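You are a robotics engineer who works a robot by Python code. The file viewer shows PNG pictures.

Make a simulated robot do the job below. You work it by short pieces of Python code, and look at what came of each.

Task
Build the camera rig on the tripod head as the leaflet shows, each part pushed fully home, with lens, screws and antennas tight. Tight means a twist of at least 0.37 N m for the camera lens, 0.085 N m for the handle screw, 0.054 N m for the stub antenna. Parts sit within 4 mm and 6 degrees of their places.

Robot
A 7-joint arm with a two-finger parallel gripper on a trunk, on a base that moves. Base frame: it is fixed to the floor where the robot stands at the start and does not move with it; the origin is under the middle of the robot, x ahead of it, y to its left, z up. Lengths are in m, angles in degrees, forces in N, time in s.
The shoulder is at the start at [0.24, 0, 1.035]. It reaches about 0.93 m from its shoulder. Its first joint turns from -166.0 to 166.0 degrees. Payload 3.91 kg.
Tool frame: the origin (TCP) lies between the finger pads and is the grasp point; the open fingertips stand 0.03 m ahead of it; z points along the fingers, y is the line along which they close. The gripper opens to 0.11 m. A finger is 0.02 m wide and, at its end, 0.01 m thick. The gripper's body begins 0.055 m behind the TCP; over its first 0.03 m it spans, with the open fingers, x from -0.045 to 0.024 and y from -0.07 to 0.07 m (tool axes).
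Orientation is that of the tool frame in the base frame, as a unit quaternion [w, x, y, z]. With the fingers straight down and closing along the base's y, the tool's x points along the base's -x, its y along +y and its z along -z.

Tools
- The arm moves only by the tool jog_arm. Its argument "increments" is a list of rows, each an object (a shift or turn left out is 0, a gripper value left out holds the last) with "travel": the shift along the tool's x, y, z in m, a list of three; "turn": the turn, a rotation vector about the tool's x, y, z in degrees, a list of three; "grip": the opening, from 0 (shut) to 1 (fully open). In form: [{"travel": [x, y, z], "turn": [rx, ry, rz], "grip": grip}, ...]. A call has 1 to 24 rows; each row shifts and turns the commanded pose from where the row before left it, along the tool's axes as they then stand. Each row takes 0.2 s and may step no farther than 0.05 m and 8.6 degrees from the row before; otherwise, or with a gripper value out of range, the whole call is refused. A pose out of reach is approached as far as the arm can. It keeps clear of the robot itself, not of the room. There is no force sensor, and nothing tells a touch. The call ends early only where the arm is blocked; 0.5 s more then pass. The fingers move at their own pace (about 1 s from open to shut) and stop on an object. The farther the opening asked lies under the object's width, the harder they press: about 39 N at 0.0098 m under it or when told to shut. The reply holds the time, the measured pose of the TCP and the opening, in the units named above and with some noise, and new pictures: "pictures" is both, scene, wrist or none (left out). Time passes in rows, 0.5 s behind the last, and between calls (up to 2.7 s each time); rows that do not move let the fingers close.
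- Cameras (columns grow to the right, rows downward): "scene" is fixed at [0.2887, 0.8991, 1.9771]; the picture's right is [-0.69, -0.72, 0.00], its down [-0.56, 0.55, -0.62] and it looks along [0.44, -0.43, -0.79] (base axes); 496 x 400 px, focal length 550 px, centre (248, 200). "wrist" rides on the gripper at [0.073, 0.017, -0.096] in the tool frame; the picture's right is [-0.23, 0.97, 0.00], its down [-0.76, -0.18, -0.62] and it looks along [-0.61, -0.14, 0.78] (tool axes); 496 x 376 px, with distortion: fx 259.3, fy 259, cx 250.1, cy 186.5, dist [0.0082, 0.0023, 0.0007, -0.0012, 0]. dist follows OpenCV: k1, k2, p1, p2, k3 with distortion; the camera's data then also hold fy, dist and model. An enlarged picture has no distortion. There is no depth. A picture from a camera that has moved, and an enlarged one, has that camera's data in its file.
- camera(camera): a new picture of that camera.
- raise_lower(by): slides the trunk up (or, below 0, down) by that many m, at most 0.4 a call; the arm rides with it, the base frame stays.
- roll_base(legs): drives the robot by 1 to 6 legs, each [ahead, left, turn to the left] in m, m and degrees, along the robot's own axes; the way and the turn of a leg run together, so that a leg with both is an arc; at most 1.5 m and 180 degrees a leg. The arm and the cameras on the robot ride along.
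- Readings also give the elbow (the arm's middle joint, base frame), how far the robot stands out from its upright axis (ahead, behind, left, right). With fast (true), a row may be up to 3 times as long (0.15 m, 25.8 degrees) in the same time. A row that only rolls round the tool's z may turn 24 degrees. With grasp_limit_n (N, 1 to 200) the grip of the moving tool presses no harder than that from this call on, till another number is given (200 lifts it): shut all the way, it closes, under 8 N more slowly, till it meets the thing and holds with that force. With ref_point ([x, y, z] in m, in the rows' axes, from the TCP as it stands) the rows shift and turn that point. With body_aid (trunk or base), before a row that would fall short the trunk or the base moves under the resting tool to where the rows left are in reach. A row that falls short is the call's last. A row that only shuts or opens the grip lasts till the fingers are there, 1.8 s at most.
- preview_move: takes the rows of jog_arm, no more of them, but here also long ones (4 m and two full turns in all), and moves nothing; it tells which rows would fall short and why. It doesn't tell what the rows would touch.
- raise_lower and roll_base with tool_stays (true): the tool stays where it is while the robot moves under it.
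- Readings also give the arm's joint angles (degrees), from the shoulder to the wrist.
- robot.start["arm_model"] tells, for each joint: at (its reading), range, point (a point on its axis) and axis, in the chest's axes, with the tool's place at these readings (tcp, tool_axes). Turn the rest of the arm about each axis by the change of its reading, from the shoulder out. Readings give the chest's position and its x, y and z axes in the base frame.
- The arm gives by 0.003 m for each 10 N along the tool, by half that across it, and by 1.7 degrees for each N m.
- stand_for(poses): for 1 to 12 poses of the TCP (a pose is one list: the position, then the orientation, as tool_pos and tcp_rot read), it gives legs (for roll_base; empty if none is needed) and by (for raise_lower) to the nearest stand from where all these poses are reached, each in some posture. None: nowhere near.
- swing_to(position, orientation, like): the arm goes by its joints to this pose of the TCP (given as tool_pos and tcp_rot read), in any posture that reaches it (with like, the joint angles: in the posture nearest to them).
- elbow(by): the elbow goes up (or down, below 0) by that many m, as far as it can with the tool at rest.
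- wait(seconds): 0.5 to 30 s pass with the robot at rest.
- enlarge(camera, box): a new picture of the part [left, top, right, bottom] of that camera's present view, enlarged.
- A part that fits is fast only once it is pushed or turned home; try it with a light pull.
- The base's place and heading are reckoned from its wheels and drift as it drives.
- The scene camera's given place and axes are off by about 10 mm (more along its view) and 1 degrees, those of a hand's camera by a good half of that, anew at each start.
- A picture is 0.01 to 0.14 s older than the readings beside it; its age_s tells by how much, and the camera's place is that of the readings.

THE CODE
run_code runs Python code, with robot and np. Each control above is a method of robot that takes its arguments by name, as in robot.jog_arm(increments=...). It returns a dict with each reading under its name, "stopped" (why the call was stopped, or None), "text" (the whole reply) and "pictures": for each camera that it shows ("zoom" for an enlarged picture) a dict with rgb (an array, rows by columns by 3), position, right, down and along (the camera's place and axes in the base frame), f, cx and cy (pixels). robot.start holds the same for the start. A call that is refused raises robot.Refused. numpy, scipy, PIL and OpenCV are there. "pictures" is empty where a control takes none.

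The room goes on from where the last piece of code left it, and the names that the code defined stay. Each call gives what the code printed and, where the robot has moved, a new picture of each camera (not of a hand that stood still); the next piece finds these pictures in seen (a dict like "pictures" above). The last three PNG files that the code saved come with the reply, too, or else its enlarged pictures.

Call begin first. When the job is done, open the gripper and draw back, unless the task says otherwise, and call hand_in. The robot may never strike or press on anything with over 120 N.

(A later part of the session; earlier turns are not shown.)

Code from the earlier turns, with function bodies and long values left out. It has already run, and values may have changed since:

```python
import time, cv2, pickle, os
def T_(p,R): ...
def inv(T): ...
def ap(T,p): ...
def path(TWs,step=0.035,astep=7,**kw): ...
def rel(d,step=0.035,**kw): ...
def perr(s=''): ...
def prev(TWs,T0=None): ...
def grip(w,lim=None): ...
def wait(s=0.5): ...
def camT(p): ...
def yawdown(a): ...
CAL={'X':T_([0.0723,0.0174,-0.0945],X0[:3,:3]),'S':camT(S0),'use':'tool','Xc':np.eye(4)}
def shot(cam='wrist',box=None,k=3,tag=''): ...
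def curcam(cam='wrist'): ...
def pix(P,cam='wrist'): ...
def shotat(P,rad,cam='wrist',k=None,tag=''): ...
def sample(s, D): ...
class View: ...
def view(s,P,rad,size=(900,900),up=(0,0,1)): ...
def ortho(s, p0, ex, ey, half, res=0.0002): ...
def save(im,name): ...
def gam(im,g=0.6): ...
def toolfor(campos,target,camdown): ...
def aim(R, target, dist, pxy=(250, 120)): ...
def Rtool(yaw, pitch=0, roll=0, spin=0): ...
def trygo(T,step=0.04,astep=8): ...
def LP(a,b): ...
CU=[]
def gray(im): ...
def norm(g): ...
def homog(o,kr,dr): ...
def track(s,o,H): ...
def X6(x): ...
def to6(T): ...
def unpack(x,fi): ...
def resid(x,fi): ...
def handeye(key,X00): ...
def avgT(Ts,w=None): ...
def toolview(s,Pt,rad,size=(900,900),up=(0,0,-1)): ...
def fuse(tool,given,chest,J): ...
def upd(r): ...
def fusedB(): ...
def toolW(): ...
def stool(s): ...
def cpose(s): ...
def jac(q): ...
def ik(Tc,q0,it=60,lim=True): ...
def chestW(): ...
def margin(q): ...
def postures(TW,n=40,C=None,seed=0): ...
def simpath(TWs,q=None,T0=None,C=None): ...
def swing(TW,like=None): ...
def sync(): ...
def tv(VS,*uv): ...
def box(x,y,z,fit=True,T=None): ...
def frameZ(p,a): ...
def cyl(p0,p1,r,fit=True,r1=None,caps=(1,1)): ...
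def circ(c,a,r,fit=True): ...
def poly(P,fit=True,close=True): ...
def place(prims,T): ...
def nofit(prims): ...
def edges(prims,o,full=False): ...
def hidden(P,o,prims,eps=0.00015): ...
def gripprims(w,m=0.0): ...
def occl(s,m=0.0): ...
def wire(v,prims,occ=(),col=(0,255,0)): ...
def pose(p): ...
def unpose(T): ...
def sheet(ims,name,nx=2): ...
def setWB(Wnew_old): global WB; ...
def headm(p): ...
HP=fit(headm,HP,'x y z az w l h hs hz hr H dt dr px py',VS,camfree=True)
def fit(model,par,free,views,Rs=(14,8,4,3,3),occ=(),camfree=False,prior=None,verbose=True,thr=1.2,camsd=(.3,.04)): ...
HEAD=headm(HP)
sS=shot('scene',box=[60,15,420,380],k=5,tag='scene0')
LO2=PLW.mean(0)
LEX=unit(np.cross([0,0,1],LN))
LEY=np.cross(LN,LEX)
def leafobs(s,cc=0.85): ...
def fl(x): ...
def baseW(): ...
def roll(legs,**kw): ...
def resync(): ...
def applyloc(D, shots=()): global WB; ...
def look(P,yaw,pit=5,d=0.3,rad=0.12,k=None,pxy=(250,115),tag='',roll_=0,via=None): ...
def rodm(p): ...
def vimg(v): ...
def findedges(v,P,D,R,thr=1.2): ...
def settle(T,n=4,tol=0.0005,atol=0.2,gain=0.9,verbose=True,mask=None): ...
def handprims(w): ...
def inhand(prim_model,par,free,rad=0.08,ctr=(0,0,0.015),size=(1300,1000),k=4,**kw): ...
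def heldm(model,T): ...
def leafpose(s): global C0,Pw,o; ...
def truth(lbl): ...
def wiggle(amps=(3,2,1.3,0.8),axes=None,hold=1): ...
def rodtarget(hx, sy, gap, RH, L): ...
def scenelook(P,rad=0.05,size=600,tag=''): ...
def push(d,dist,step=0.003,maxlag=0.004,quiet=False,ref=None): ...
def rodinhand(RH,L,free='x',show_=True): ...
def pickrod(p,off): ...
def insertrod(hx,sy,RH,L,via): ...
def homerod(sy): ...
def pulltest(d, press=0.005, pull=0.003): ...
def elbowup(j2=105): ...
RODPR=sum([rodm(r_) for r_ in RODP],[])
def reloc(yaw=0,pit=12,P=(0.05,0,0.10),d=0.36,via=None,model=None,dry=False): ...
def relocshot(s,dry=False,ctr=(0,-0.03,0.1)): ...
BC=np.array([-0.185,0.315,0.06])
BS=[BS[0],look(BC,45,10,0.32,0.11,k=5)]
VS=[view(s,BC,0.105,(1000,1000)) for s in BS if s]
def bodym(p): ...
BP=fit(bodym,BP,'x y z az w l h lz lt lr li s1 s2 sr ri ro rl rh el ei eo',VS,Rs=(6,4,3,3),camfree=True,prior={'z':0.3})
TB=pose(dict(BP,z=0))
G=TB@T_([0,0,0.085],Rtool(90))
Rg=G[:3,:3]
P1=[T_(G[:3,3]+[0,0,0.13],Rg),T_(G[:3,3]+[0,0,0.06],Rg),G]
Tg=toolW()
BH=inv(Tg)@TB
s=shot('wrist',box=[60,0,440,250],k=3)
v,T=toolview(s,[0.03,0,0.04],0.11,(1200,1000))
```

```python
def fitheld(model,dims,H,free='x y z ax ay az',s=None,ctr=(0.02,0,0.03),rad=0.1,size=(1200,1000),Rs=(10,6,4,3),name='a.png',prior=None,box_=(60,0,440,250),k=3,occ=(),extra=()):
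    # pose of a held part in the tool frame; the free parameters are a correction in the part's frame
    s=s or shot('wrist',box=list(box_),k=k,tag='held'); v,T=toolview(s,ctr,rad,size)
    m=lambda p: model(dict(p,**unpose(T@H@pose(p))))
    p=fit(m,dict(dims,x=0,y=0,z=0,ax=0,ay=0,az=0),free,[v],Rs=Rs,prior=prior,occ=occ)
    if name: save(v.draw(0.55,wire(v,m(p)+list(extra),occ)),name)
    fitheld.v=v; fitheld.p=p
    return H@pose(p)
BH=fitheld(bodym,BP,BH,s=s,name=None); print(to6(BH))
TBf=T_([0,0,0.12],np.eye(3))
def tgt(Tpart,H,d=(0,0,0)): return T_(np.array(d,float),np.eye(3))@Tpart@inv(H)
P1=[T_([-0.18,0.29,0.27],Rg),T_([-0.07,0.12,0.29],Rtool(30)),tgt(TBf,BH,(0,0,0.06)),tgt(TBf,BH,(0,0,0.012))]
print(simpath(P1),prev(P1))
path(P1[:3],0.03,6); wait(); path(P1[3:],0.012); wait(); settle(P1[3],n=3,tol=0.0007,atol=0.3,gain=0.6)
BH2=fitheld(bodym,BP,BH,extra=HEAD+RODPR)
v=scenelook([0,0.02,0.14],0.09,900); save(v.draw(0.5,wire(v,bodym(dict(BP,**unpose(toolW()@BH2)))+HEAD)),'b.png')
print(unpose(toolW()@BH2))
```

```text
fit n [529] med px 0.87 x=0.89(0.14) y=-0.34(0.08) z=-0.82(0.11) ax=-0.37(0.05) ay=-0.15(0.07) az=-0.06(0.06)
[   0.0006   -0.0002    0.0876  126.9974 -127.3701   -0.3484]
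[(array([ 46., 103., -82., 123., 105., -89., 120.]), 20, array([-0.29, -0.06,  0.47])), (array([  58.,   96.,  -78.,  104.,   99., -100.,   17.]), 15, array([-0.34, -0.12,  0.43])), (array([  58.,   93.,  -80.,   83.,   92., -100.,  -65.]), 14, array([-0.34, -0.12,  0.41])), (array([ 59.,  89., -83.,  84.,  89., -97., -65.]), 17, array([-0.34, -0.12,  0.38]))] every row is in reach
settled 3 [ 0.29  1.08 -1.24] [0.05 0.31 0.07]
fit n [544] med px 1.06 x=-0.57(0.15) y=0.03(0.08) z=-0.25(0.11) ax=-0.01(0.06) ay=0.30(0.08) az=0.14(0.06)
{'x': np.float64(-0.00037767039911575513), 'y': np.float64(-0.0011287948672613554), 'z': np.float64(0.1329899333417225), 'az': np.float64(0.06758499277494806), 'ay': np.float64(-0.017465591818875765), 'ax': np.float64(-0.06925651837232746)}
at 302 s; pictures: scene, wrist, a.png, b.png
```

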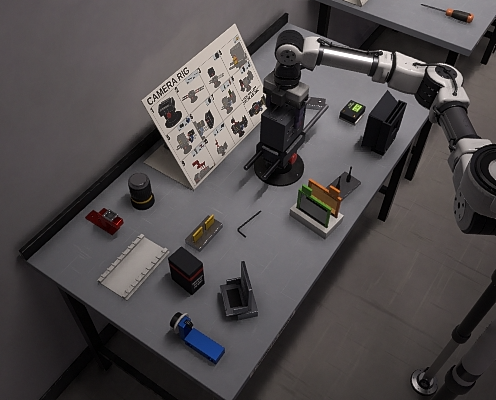

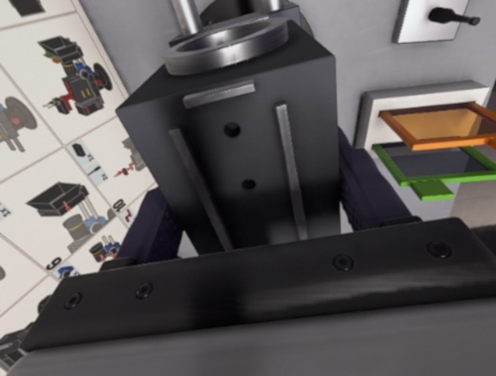

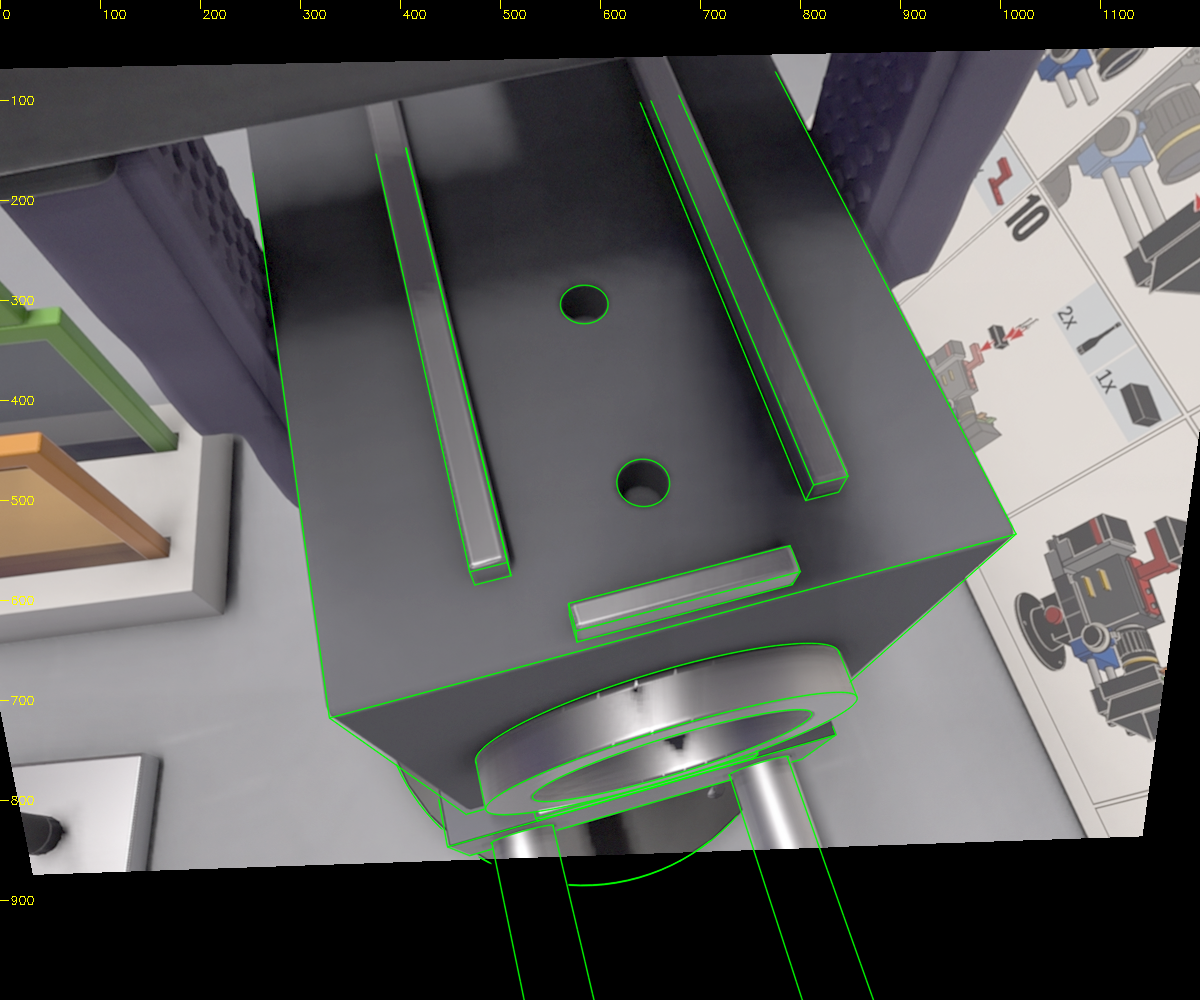

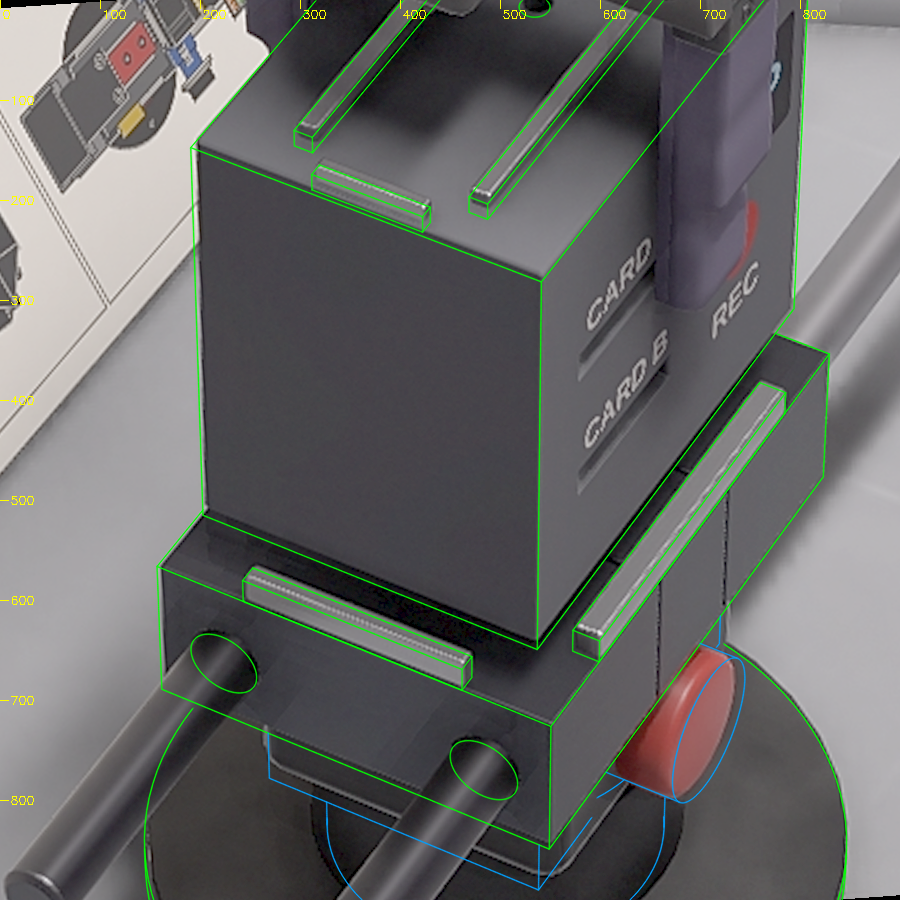

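```python
v0=view(sS,[0,0,0.07],0.12,(600,600)); p=fit(headm,HP,'x y z',[v0],Rs=(6,4,3),prior={'z':0.2})
CAL['S']=T_([-p['x'],-p['y'],0.12-p['z']],np.eye(3))@CAL['S']
pb=fit(bodym,dict(BP,**unpose(toolW()@BH2)),'x y az',[v],Rs=(8,5,3),occ=HEAD+place(handprims(0.076),toolW()))
BH=BH2
path([tgt(TBf,BH,(0,0,0.0085))@np.eye(4)],0.005) if 0 else None
rel([0.0002,0.001,-0.004]); settle(tgt(TBf,BH,(0,0,0.0085)),n=3,tol=0.0006,atol=0.4,gain=0.6,mask=np.array([1,1,0]))
print(unpose(toolW()@BH))
push([0,0,-1],0.016,0.002,0.005); print(unpose(toolW()@BH))
```

```text
fit n [720] med px 0.64 x=0.31(0.11) y=-1.14(0.18) z=119.83(0.20)
fit n [326] med px 0.92 x=-0.24(0.11) y=-2.30(0.06) az=-0.41(0.12)
settled 0 [ 0.23 -0.48 -0.  ] [ 0.06  0.08 -0.07]
{'x': np.float64(-0.00010841938216832319), 'y': np.float64(0.00038761172375800405), 'z': np.float64(0.1291098129777537), 'az': np.float64(0.06857139482931761), 'ay': np.float64(-0.0786994354579252), 'ax': np.float64(-0.057718904379145765)}
  cmd 2.0 at [ -0.1  -0.4 213.7] err [ 1.  -1.3  0.1] rot [-0.05 -0.34 -0.04] w 0.076
  cmd 4.0 at [ -1.    0.7 211.5] err [ 0.1 -0.1 -0.1] rot [-0.05 -0.36  0.03] w 0.076
  cmd 6.0 at [ -0.2   1.6 210.2] err [0.9 0.7 0.6] rot [-0.17 -0.29  0.02] w 0.076
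  cmd 8.0 at [  0.1   1.3 207.7] err [1.2 0.5 0.1] rot [0.07 0.09 0.03] w 0.076
  cmd 10.0 at [  0.1   1.2 207.2] err [1.2 0.4 1.6] rot [-0.01  0.04  0.04] w 0.076
  cmd 12.0 at [  0.3   1.1 206.8] err [1.4 0.3 3.2] rot [-0.08 -0.02  0.01] w 0.076
  cmd 14.0 at [  0.3   1.5 206.4] err [1.4 0.6 4.8] rot [-0.16 -0.03  0.03] w 0.076
  cmd 16.0 at [  0.6   0.9 206.7] err [1.7 0.  7.1] rot [-0.2  -0.03  0.15] w 0.076
  resistance, lag 5.8
{'x': np.float64(0.0002445012408559487), 'y': np.float64(0.000304143633818436), 'z': np.float64(0.11887283523387585), 'az': np.float64(0.17648152125482797), 'ay': np.float64(0.17651109880203247), 'ax': np.float64(-0.23418625485637373)}
at 307 s; pictures: scene, wrist
```

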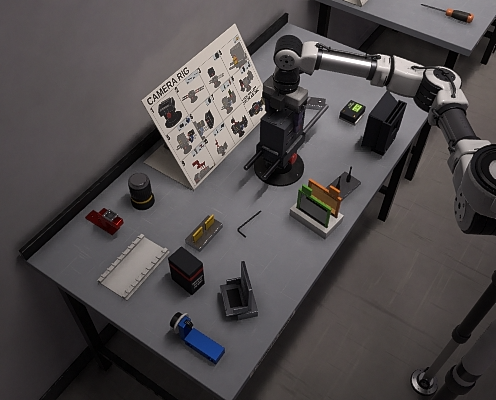

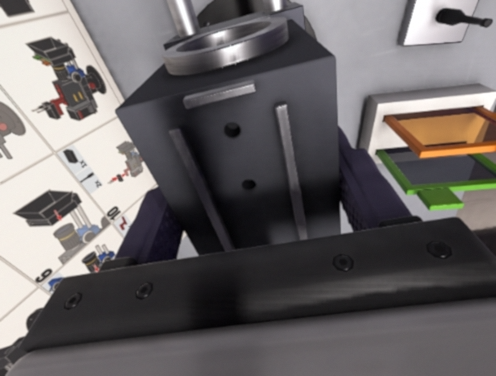

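```python
pulltest([0,0,-1],0.011,0.006); print(unpose(toolW()@BH))
```

```text
pulltest: pressed 0.4 pulled 0.3 pressed 0.4 rest 0.2
{'x': np.float64(-0.0001224809478404859), 'y': np.float64(0.0009426320253377946), 'z': np.float64(0.11865386092025589), 'az': np.float64(0.1571103469618295), 'ay': np.float64(0.23687712617277232), 'ax': np.float64(-0.07716285962014313)}
at 310 s; pictures: scene, wrist
```

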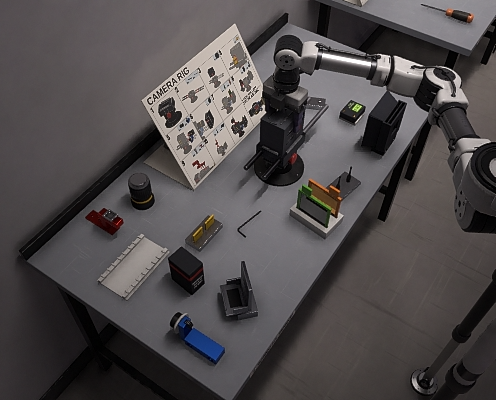

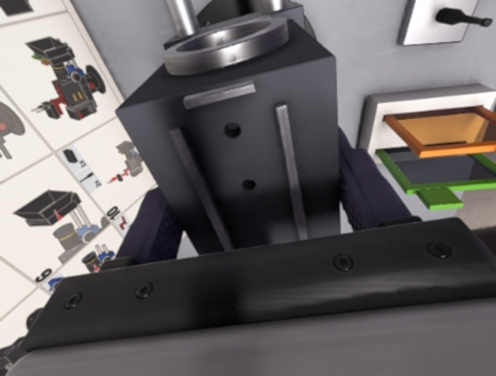

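```python
grip(0.11); rel([0,0,0.07],0.02); rel([-0.03,0,0.06]); elbowup()
SC=np.array([-0.038,0.02,0.165])
s1=look(SC,0,40,0.27,0.10,k=5,via=[T_([-0.10,0.02,0.35],Rtool(30,15))])
s2=look(SC,-35,35,0.27,0.10,k=5)
SL=[s1,s2]; VS=[view(s,SC,0.09,(1000,1000)) for s in SL]
BPf=fit(bodym,dict(BP,x=0,y=0,z=0.12,az=0),'x y z az ax ay',VS,Rs=(6,4,3),occ=HEAD,camfree=True)
fit(headm,HP,'x y z az',VS,Rs=(6,4,3),occ=bodym(BPf))
for v,n in zip(VS,'ab'): save(v.draw(0.55,wire(v,bodym(BPf)+HEAD)),n+'.png')
```

```text
J [63.1, 105.4, -83.7, 87.0, 105.3, -96.9, -64.2] elbow [-0.3687 -0.1246  0.4879]
look pos [-0.1501  0.0269  0.2641] err mm [ 1.2 -0.4  0.8] deg [-0.1   0.03  0.22] w 0.1101 J [98, 100, -88, 141, 67, -56, 53]
look pos [-0.1206  0.0854  0.2726] err mm [-1.3 -0.3 -0.2] deg [-0.23 -0.06 -0.01] w 0.1101 J [71, 106, -88, 135, 68, -87, 102]
Traceback (most recent call last):
  File "code51", line 6, in <module>
    BPf=fit(bodym,dict(BP,x=0,y=0,z=0.12,az=0),'x y z az ax ay',VS,Rs=(6,4,3),occ=HEAD,camfree=True)
KeyError: 'ax'
at 321 s; pictures: scene, wrist, 1046_zoom.png, 1047_zoom.png, 1048_zoom.png
```

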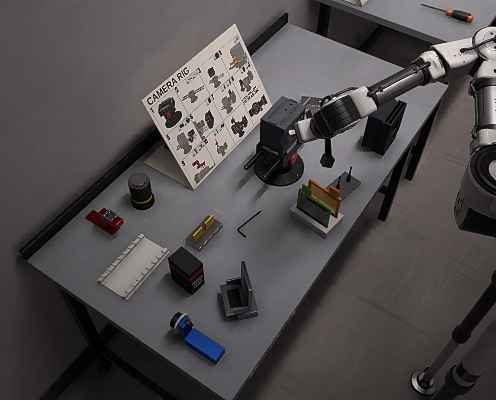

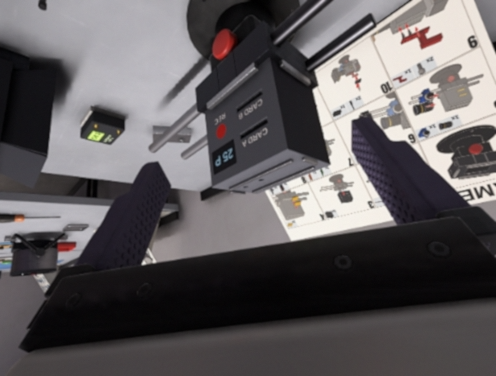

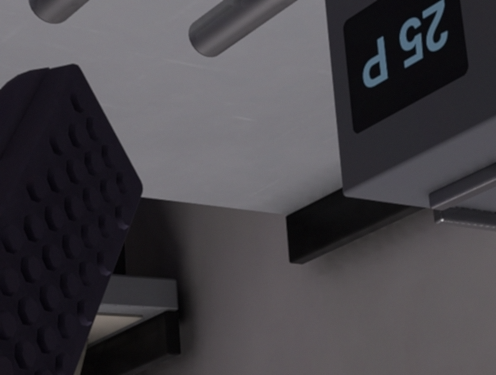

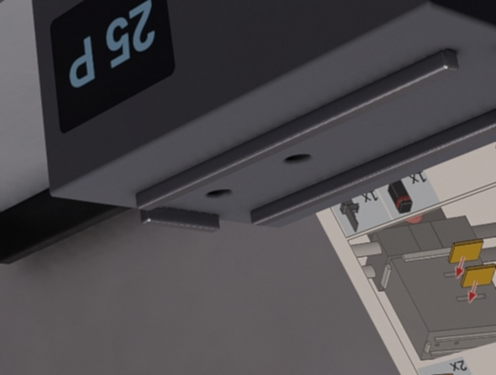

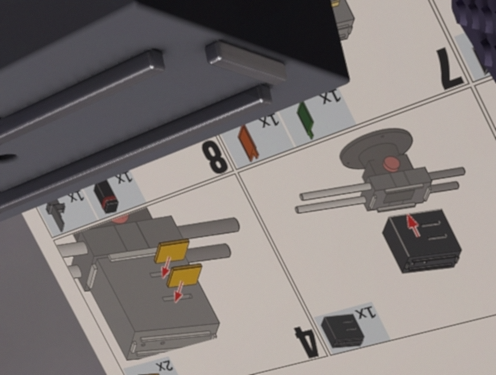

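```python
BP.update(x=0,y=0,z=0.12,az=0,ax=0,ay=0)
fit(lambda p: place(HEAD+RODPR,pose(p)),dict(x=0,y=0,z=0),'x',VS,Rs=(6,4,3),occ=bodym(BP),camfree=True,prior={'x':0.001},verbose=2)
BPf=fit(bodym,BP,'x y z az ax ay',VS,Rs=(6,4,3),occ=HEAD)
def orthoimg(s,p0,ex,ey,half,res=0.0001,g=0.55,tick=0.01):
    im=gam(ortho(s,p0,ex,ey,half,res),g).copy(); h,w=im.shape[:2]
    cx=np.array(p0)@ex; cy=np.array(p0)@ey
    for a in np.arange(np.ceil((cx-half[0])/tick),(cx+half[0])/tick)*tick:
        x=int(round((a-cx)/res+w/2)); cv2.line(im,(x,0),(x,10),(255,255,0),1); cv2.putText(im,'%d'%round(a*1000),(x+2,20),0,0.4,(255,255,0),1)
    for a in np.arange(np.ceil((cy-half[1])/tick),(cy+half[1])/tick)*tick:
        y=int(round(-(a-cy)/res+h/2)); cv2.line(im,(0,y),(10,y),(255,255,0),1); cv2.putText(im,'%d'%round(a*1000),(12,y+4),0,0.4,(255,255,0),1)
    return im
save(orthoimg(s1,[-0.038,0,0.17],[0,-1,0],[0,0,1],(0.06,0.055)),'a.png')
save(VS[1].draw(0.55,wire(VS[1],bodym(BP)+HEAD)),'b.png')
```

```text
fit n [297, 416] med px 0.62 x=0.00(0.00)
[[ 0.53 -0.56 -0.4   0.03  0.04  0.  ]
 [-0.83  0.17 -0.66 -0.03 -0.03 -0.03]]
fit n [630, 600] med px 0.86 x=-0.53(0.14) y=0.52(0.06) z=119.72(0.03) az=-0.04(0.05) ax=0.24(0.03) ay=0.24(0.07)
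at 321 s; pictures: a.png, b.png
```

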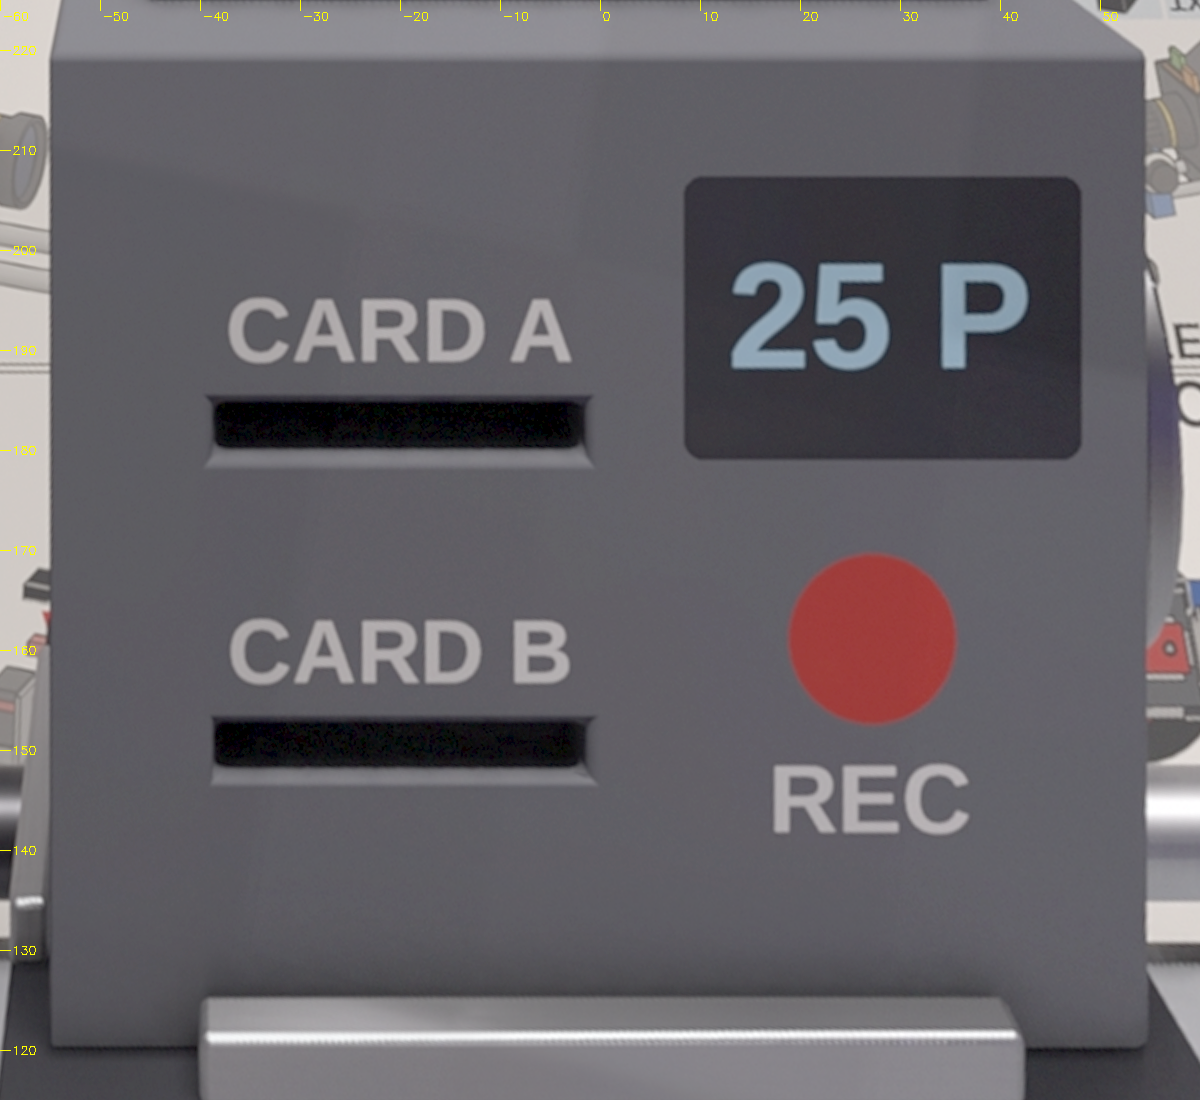

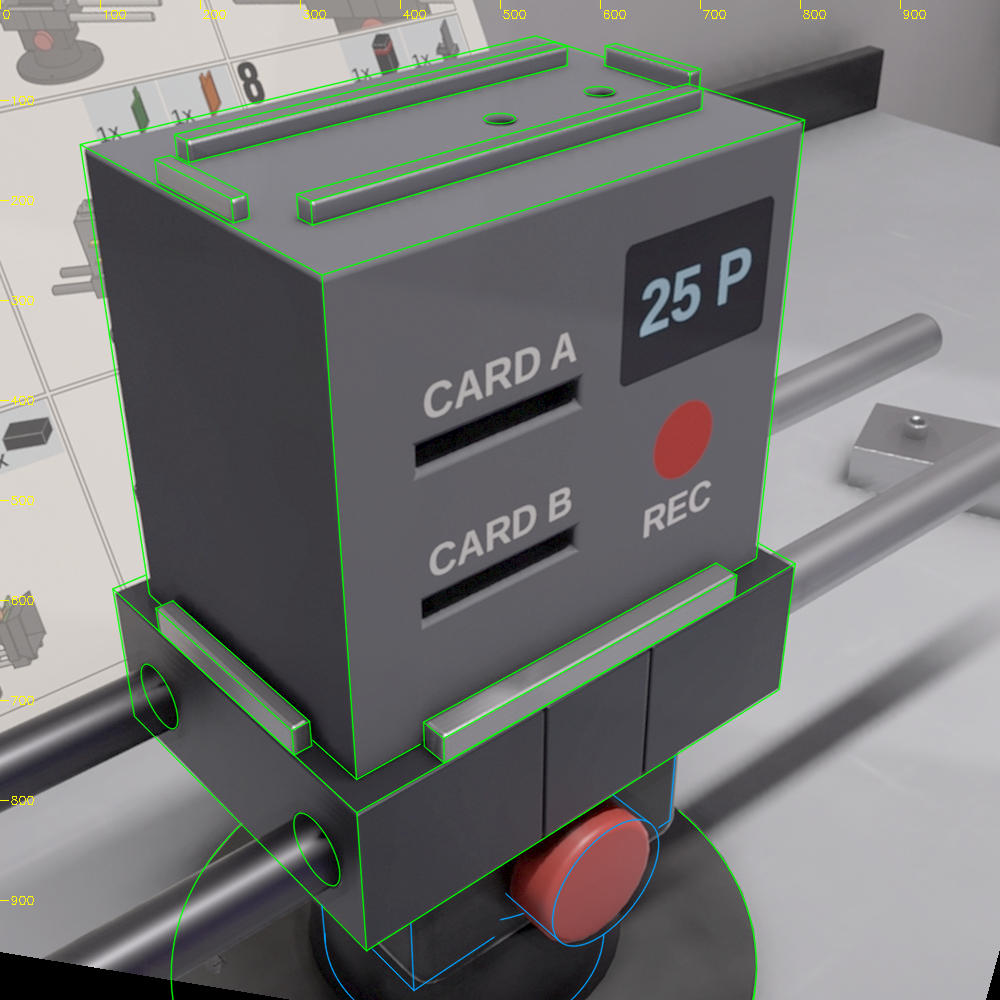

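```python
BODY=bodym(BP); RIG=list(BODY)
CC=np.array([0.035,0.335,0.03])
s1=look(CC,5,20,0.25,0.07,k=6,via=[T_([-0.15,0.15,0.32],Rtool(-20,25)),T_([-0.08,0.3,0.28],Rtool(0,20))])
s2=look(CC,-60,5,0.27,0.07,k=6)
CS_=[s1,s2]; VS=[view(s,CC,0.065,(1000,1000)) for s in CS_]
for v,n in zip(VS,'ab'): save(v.draw(0.6),n+'.png')
```

```text
look pos [-0.0227  0.3349  0.1494] err mm [ 2.  -0.4  3.1] deg [ 0.11 -0.05  0.06] w 0.1101 J [33, 93, -99, 106, 72, -73, 72]
look pos [0.0229 0.3692 0.1757] err mm [-0.2 -1.   0.2] deg [-0.15 -0.07  0.  ] w 0.1101 J [18, 90, -92, 77, 85, -90, 119]
at 327 s; pictures: scene, wrist, a.png, b.png
```

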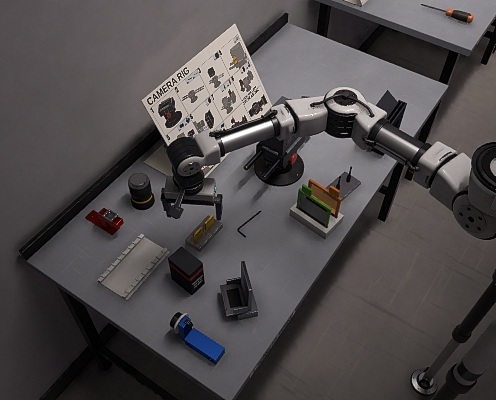

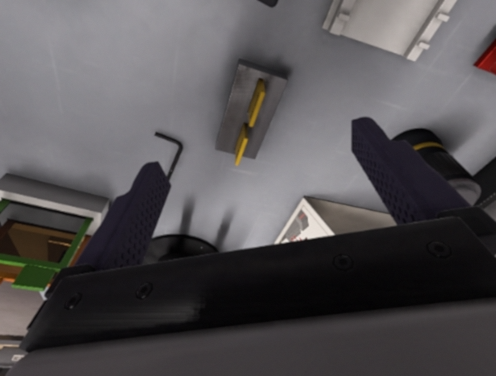

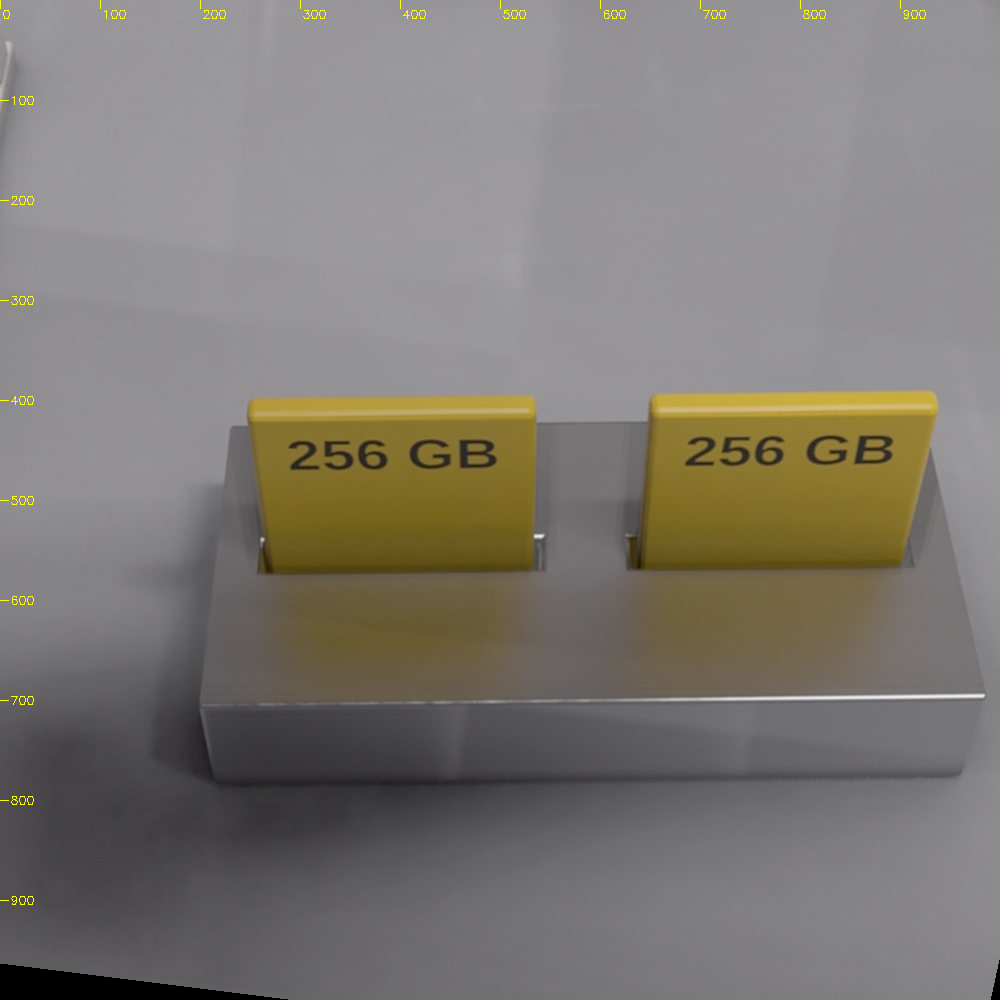

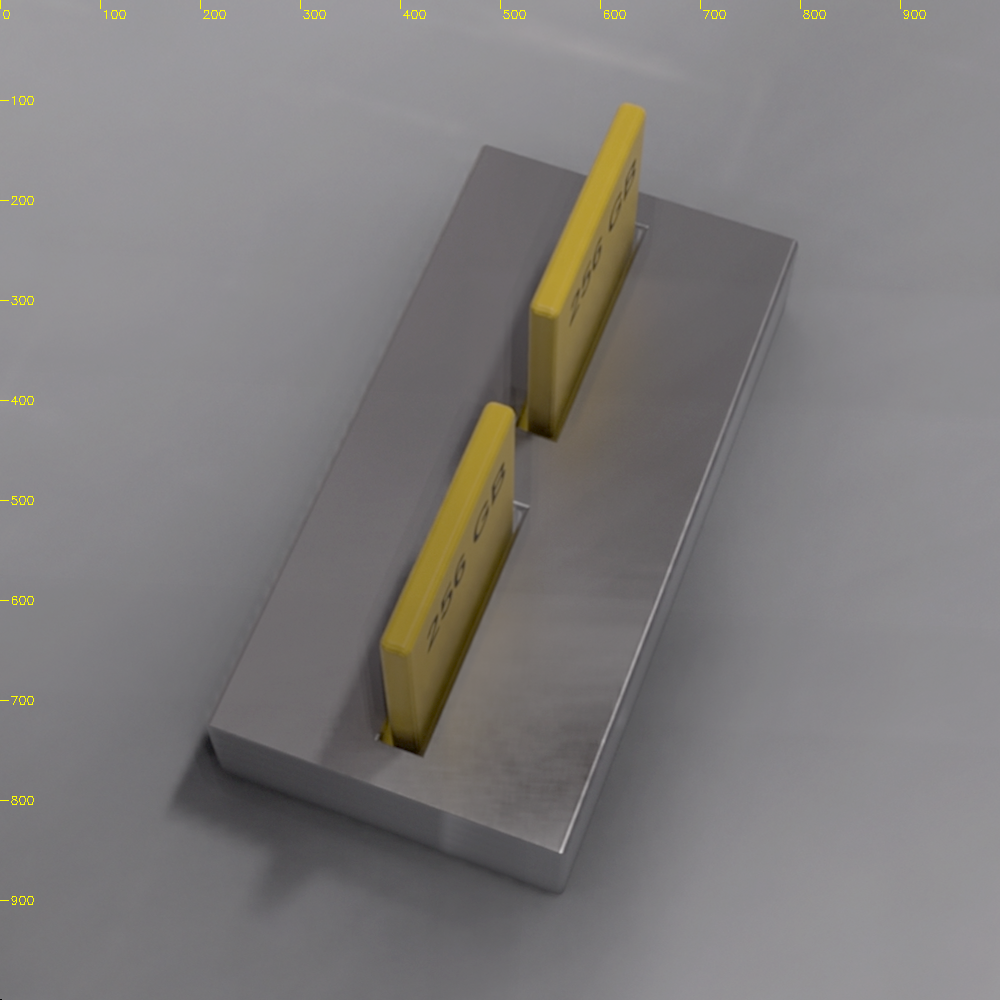

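```python
c1,_=tv(VS,(250,406),(397,648)); c2,_=tv(VS,(535,405),(499,408)); c3,_=tv(VS,(652,403),(545,310)); c4,_=tv(VS,(936,401),(633,108)); print(c1,c2,c3,c4)
h1=tv(VS,(201,706),(561,852)); h2=tv(VS,(984,695),(797,241)); h3=tv(VS,(231,427),(208,726)); print(h1,h2,h3)
def cardm(p): # origin: middle of the top edge; card hangs along -z; x is thickness
    return place([box((-p['t']/2,p['t']/2),(-p['w']/2,p['w']/2),(-p['L'],0))],pose(p))
def holdm(p): return place([box((-p['w']/2,p['w']/2),(-p['l']/2,p['l']/2),(0,p['h']))],pose(p))
c=(h2[0]+h3[0])/2
CH=fit(holdm,dict(x=c[0],y=c[1],z=0,az=0,w=0.05,l=0.1,h=0.018),'x y az w l h',VS,Rs=(14,8,4,3),camfree=True)
CARDS=[]
for a,b in ((c1,c2),(c3,c4)):
    c=(a+b)/2; CARDS.append(fit(cardm,dict(x=c[0],y=c[1],z=c[2],az=0,ay=0,ax=0,t=0.004,w=0.036,L=0.04),'x y z az ay t w',VS,Rs=(8,5,3,3),occ=holdm(CH)))
pr=holdm(CH)+cardm(CARDS[0])+cardm(CARDS[1])
sheet([v.draw(0.6,wire(v,pr))[50:950,100:1000] for v in VS],'a.png')
```

```text
[0.0367 0.3658 0.0469] [0.0367 0.3306 0.0457] [0.0357 0.3159 0.0468] [0.0354 0.2806 0.0458]
(array([0.013 , 0.3735, 0.0173]), array([0.34, 0.34])) (array([0.0106, 0.2743, 0.0178]), array([0.11, 0.11])) (array([0.0617, 0.3727, 0.0174]), array([0.04, 0.04]))
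fit n [89, 109] med px 0.30 x=35.68(0.26) y=323.70(0.24) az=-1.22(0.08) w=48.87(0.11) l=99.23(0.13) h=19.09(0.17)
fit n [76, 86] med px 0.63 x=36.07(0.06) y=348.33(0.04) z=47.04(0.10) az=-0.78(0.19) ay=-0.46(0.30) t=3.83(0.08) w=35.34(0.08)
fit n [86, 86] med px 0.52 x=35.06(0.06) y=298.62(0.04) z=46.91(0.10) az=-0.87(0.17) ay=-0.32(0.28) t=3.83(0.08) w=35.29(0.07)
at 327 s; pictures: a.png
```

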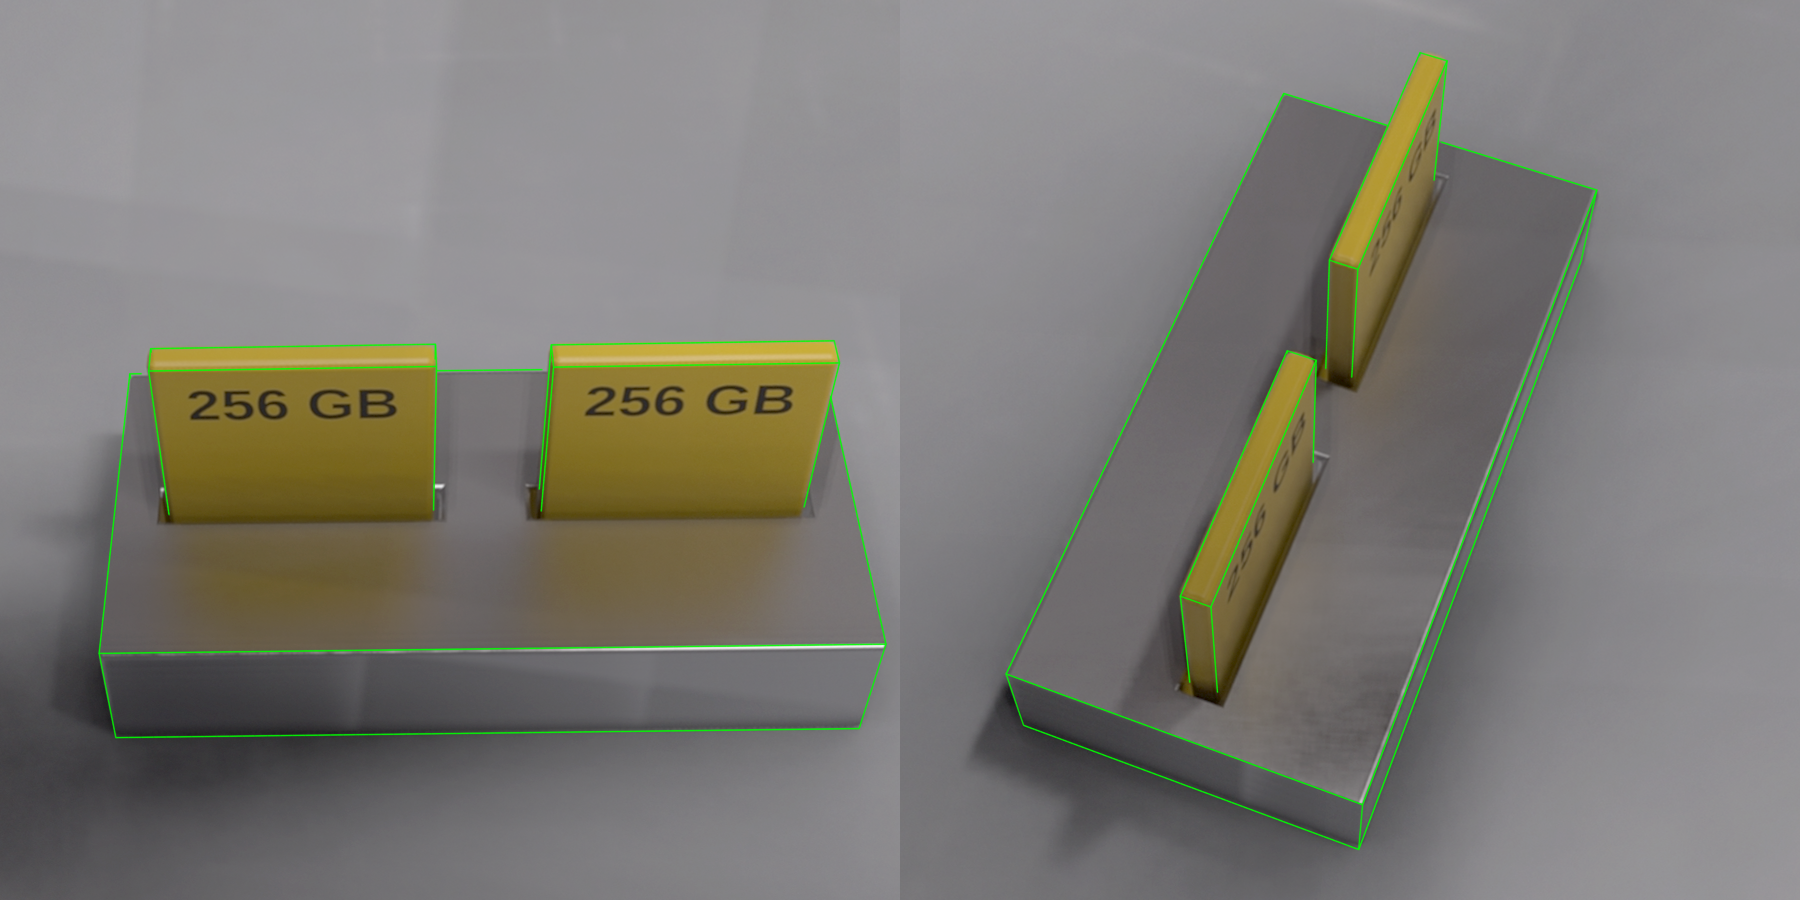

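```python
def LPW(a,b): return LO2+LEX*a+LEY*b
save(gam(ortho(CU[3],LPW(0.15,0.075),LEX,LEY,(0.055,0.05),0.00011),0.75),'a.png')
FC=np.array([-0.19,0.06,0.05])
s1=look(FC,-60,10,0.38,0.15,k=4,via=[T_([-0.05,0.3,0.3],Rtool(-60,5))])
s2=look(FC,60,10,0.38,0.15,k=4,via=[T_([-0.22,0.07,0.33],Rtool(0,5))])
FS=[s1,s2]; VS=[view(s,FC,0.14,(1100,1100)) for s in FS if s]
for v,n in zip(VS,'bc'): save(v.draw(0.6),n+'.png')
```

```text
look pos [-0.2323  0.161   0.285 ] err mm [-2.9 -0.5  0.6] deg [-0.05  0.16  0.31] w 0.1101 J [67, 101, -76, 139, 100, -98, 132]
look pos [-0.257  -0.0255  0.2854] err mm [ 1.2 -0.7  1. ] deg [-0.15 -0.18  0.07] w 0.1101 J [102, 87, -71, 129, 105, -98, -30]
at 335 s; pictures: scene, wrist, a.png, b.png, c.png
```

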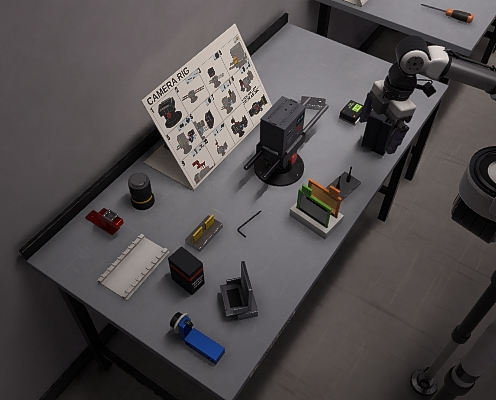

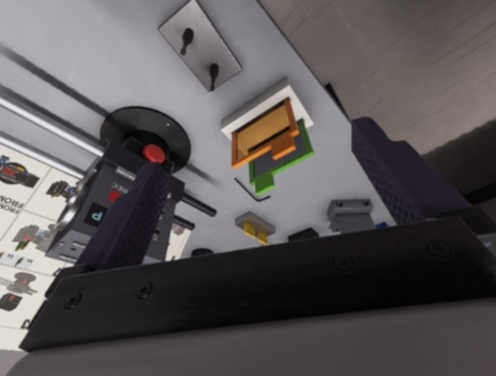

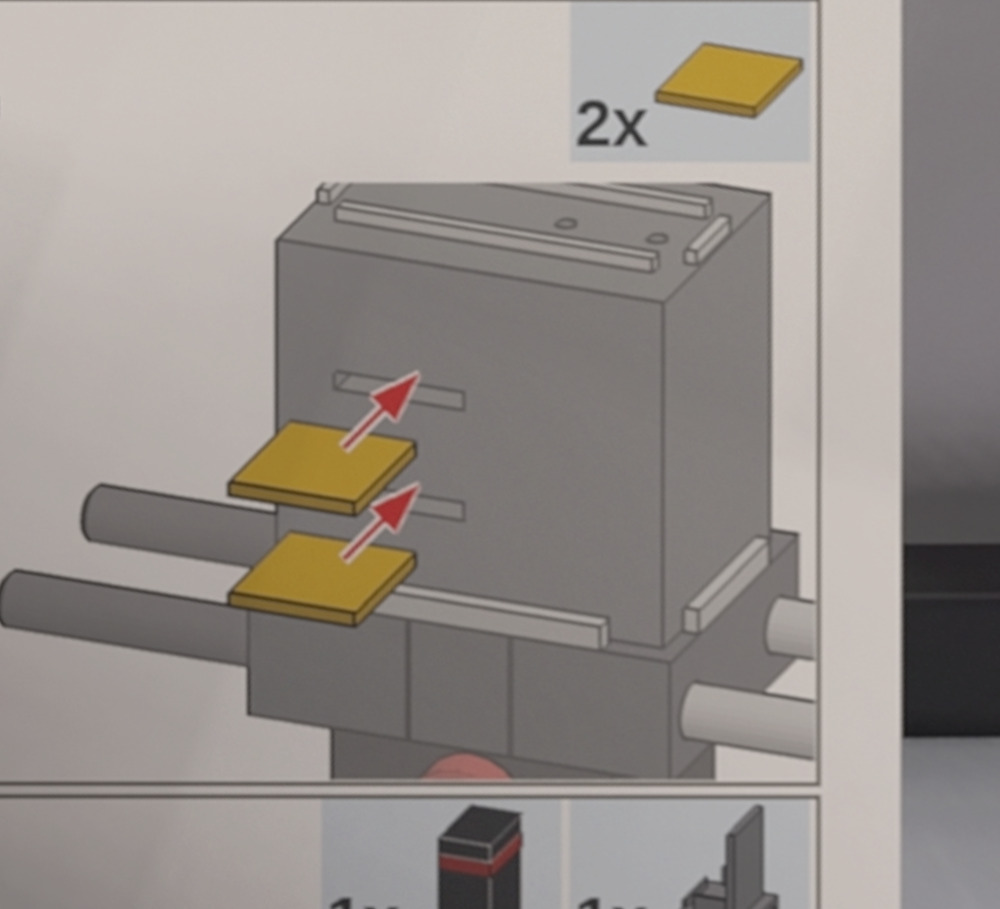

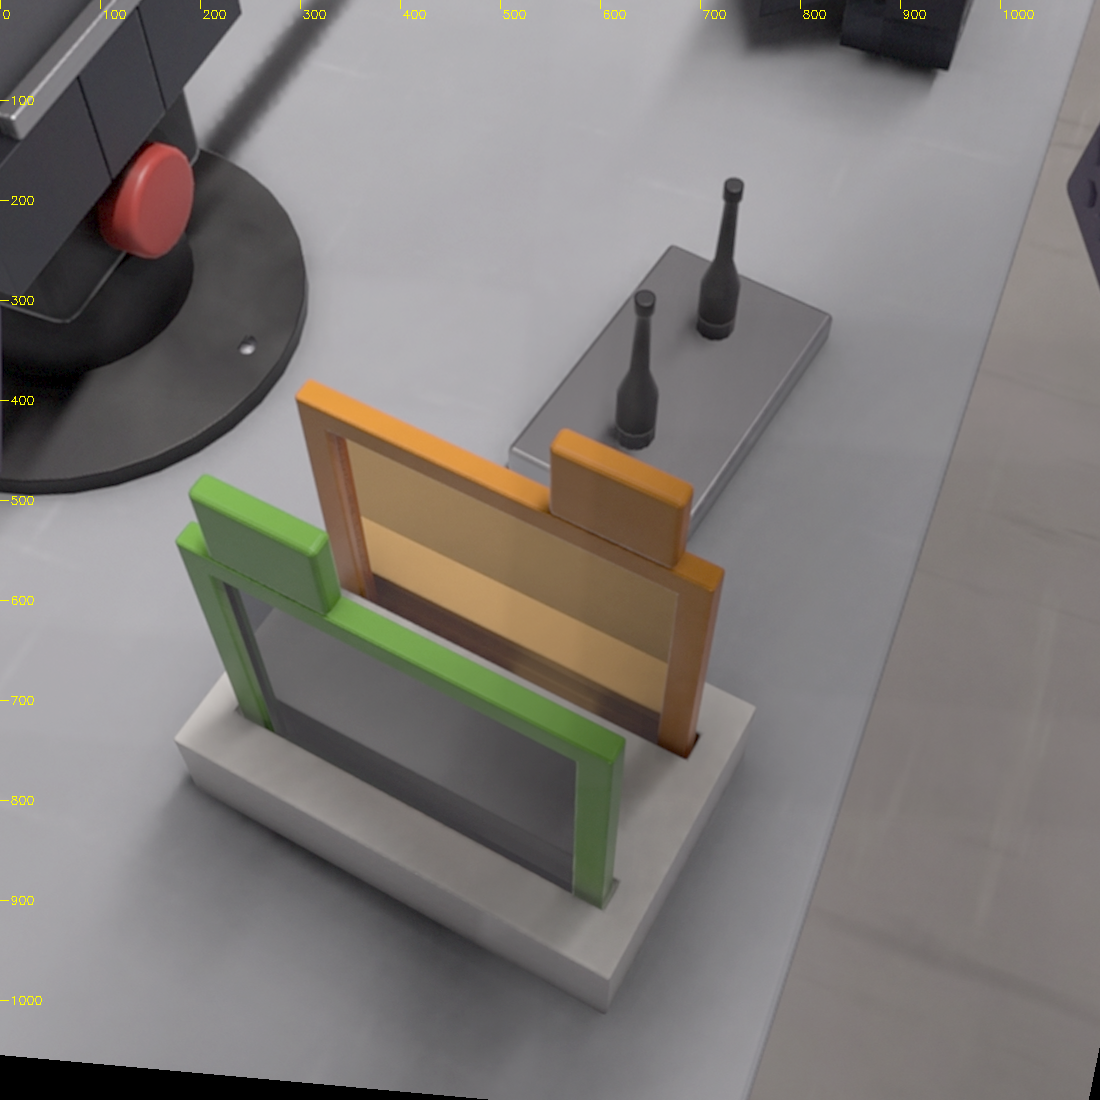

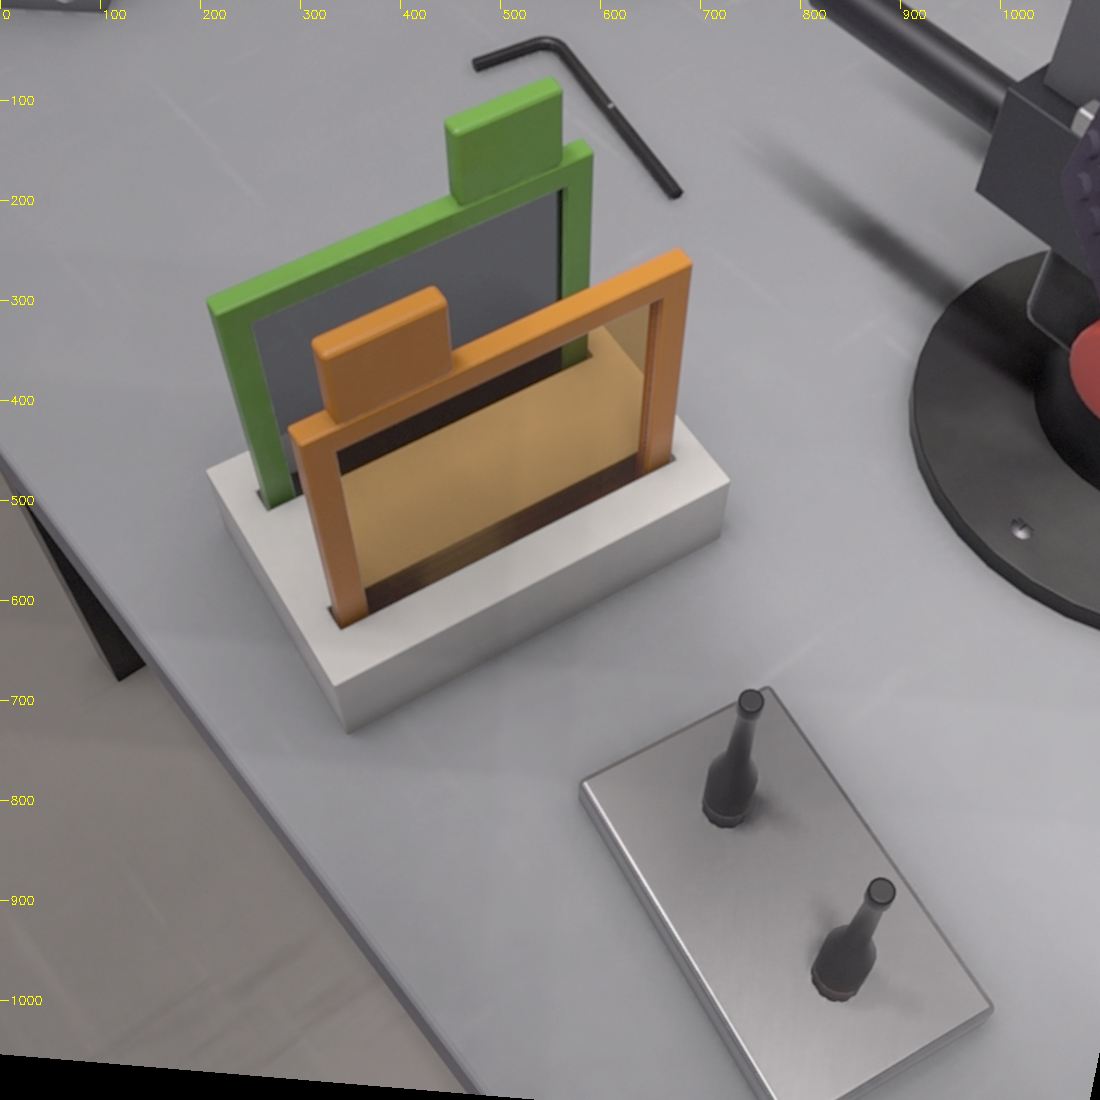

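```python
for n,a,b in [('ant1 top',(645,299),(751,702)),('ant2 top',(733,186),(881,891)),('ant1 base',(636,437),(724,810)),('ant2 base',(716,328),(836,980)),
  ('or near top',(719,572),(296,434)),('or far top',(304,388),(686,256)),('gr near',(620,743),(214,304)),('gr far',(185,532),(587,146)),('or tab1',(686,490),(320,345)),('or tab2',(559,437),(439,294)),('gr tab1',(321,540),(452,125)),('gr tab2',(198,483),(556,85)),
  ('stand',(756,709),(335,685)),('stand',(611,979),(207,473)),('antplate',(672,246),(993,1007)),('antplate',(511,453),(769,688))]:
    print(n,*tv(VS,a,b))
```

```text
ant1 top [-0.189  -0.0102  0.0717] [0.13 0.13]
ant2 top [-0.1978 -0.0591  0.0717] [0.05 0.05]
ant1 base [-0.1894 -0.0104  0.0109] [0.26 0.26]
ant2 base [-0.1982 -0.0597  0.0114] [0.34 0.34]
or near top [-0.2384  0.088   0.1102] [0.03 0.03]
or far top [-0.1366  0.0752  0.1086] [0.3 0.3]
gr near [-0.2326  0.1314  0.11  ] [0.34 0.34]
gr far [-0.1309  0.119   0.1085] [0.24 0.24]
or tab1 [-0.2291  0.0872  0.1336] [0.1 0.1]
or tab2 [-0.2013  0.0838  0.1327] [0.18 0.18]
gr tab1 [-0.1683  0.1233  0.133 ] [0.28 0.28]
gr tab2 [-0.14    0.1199  0.1321] [0. 0.]
stand [-0.2509  0.0728  0.0295] [0.5 0.5]
stand [-0.2409  0.1507  0.029 ] [0.39 0.39]
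antplate [-0.1737 -0.0878  0.0116] [0.38 0.38]
antplate [-0.1563  0.0083  0.01  ] [0.61 0.61]
at 335 s; pictures: none, as the robot has not moved
```

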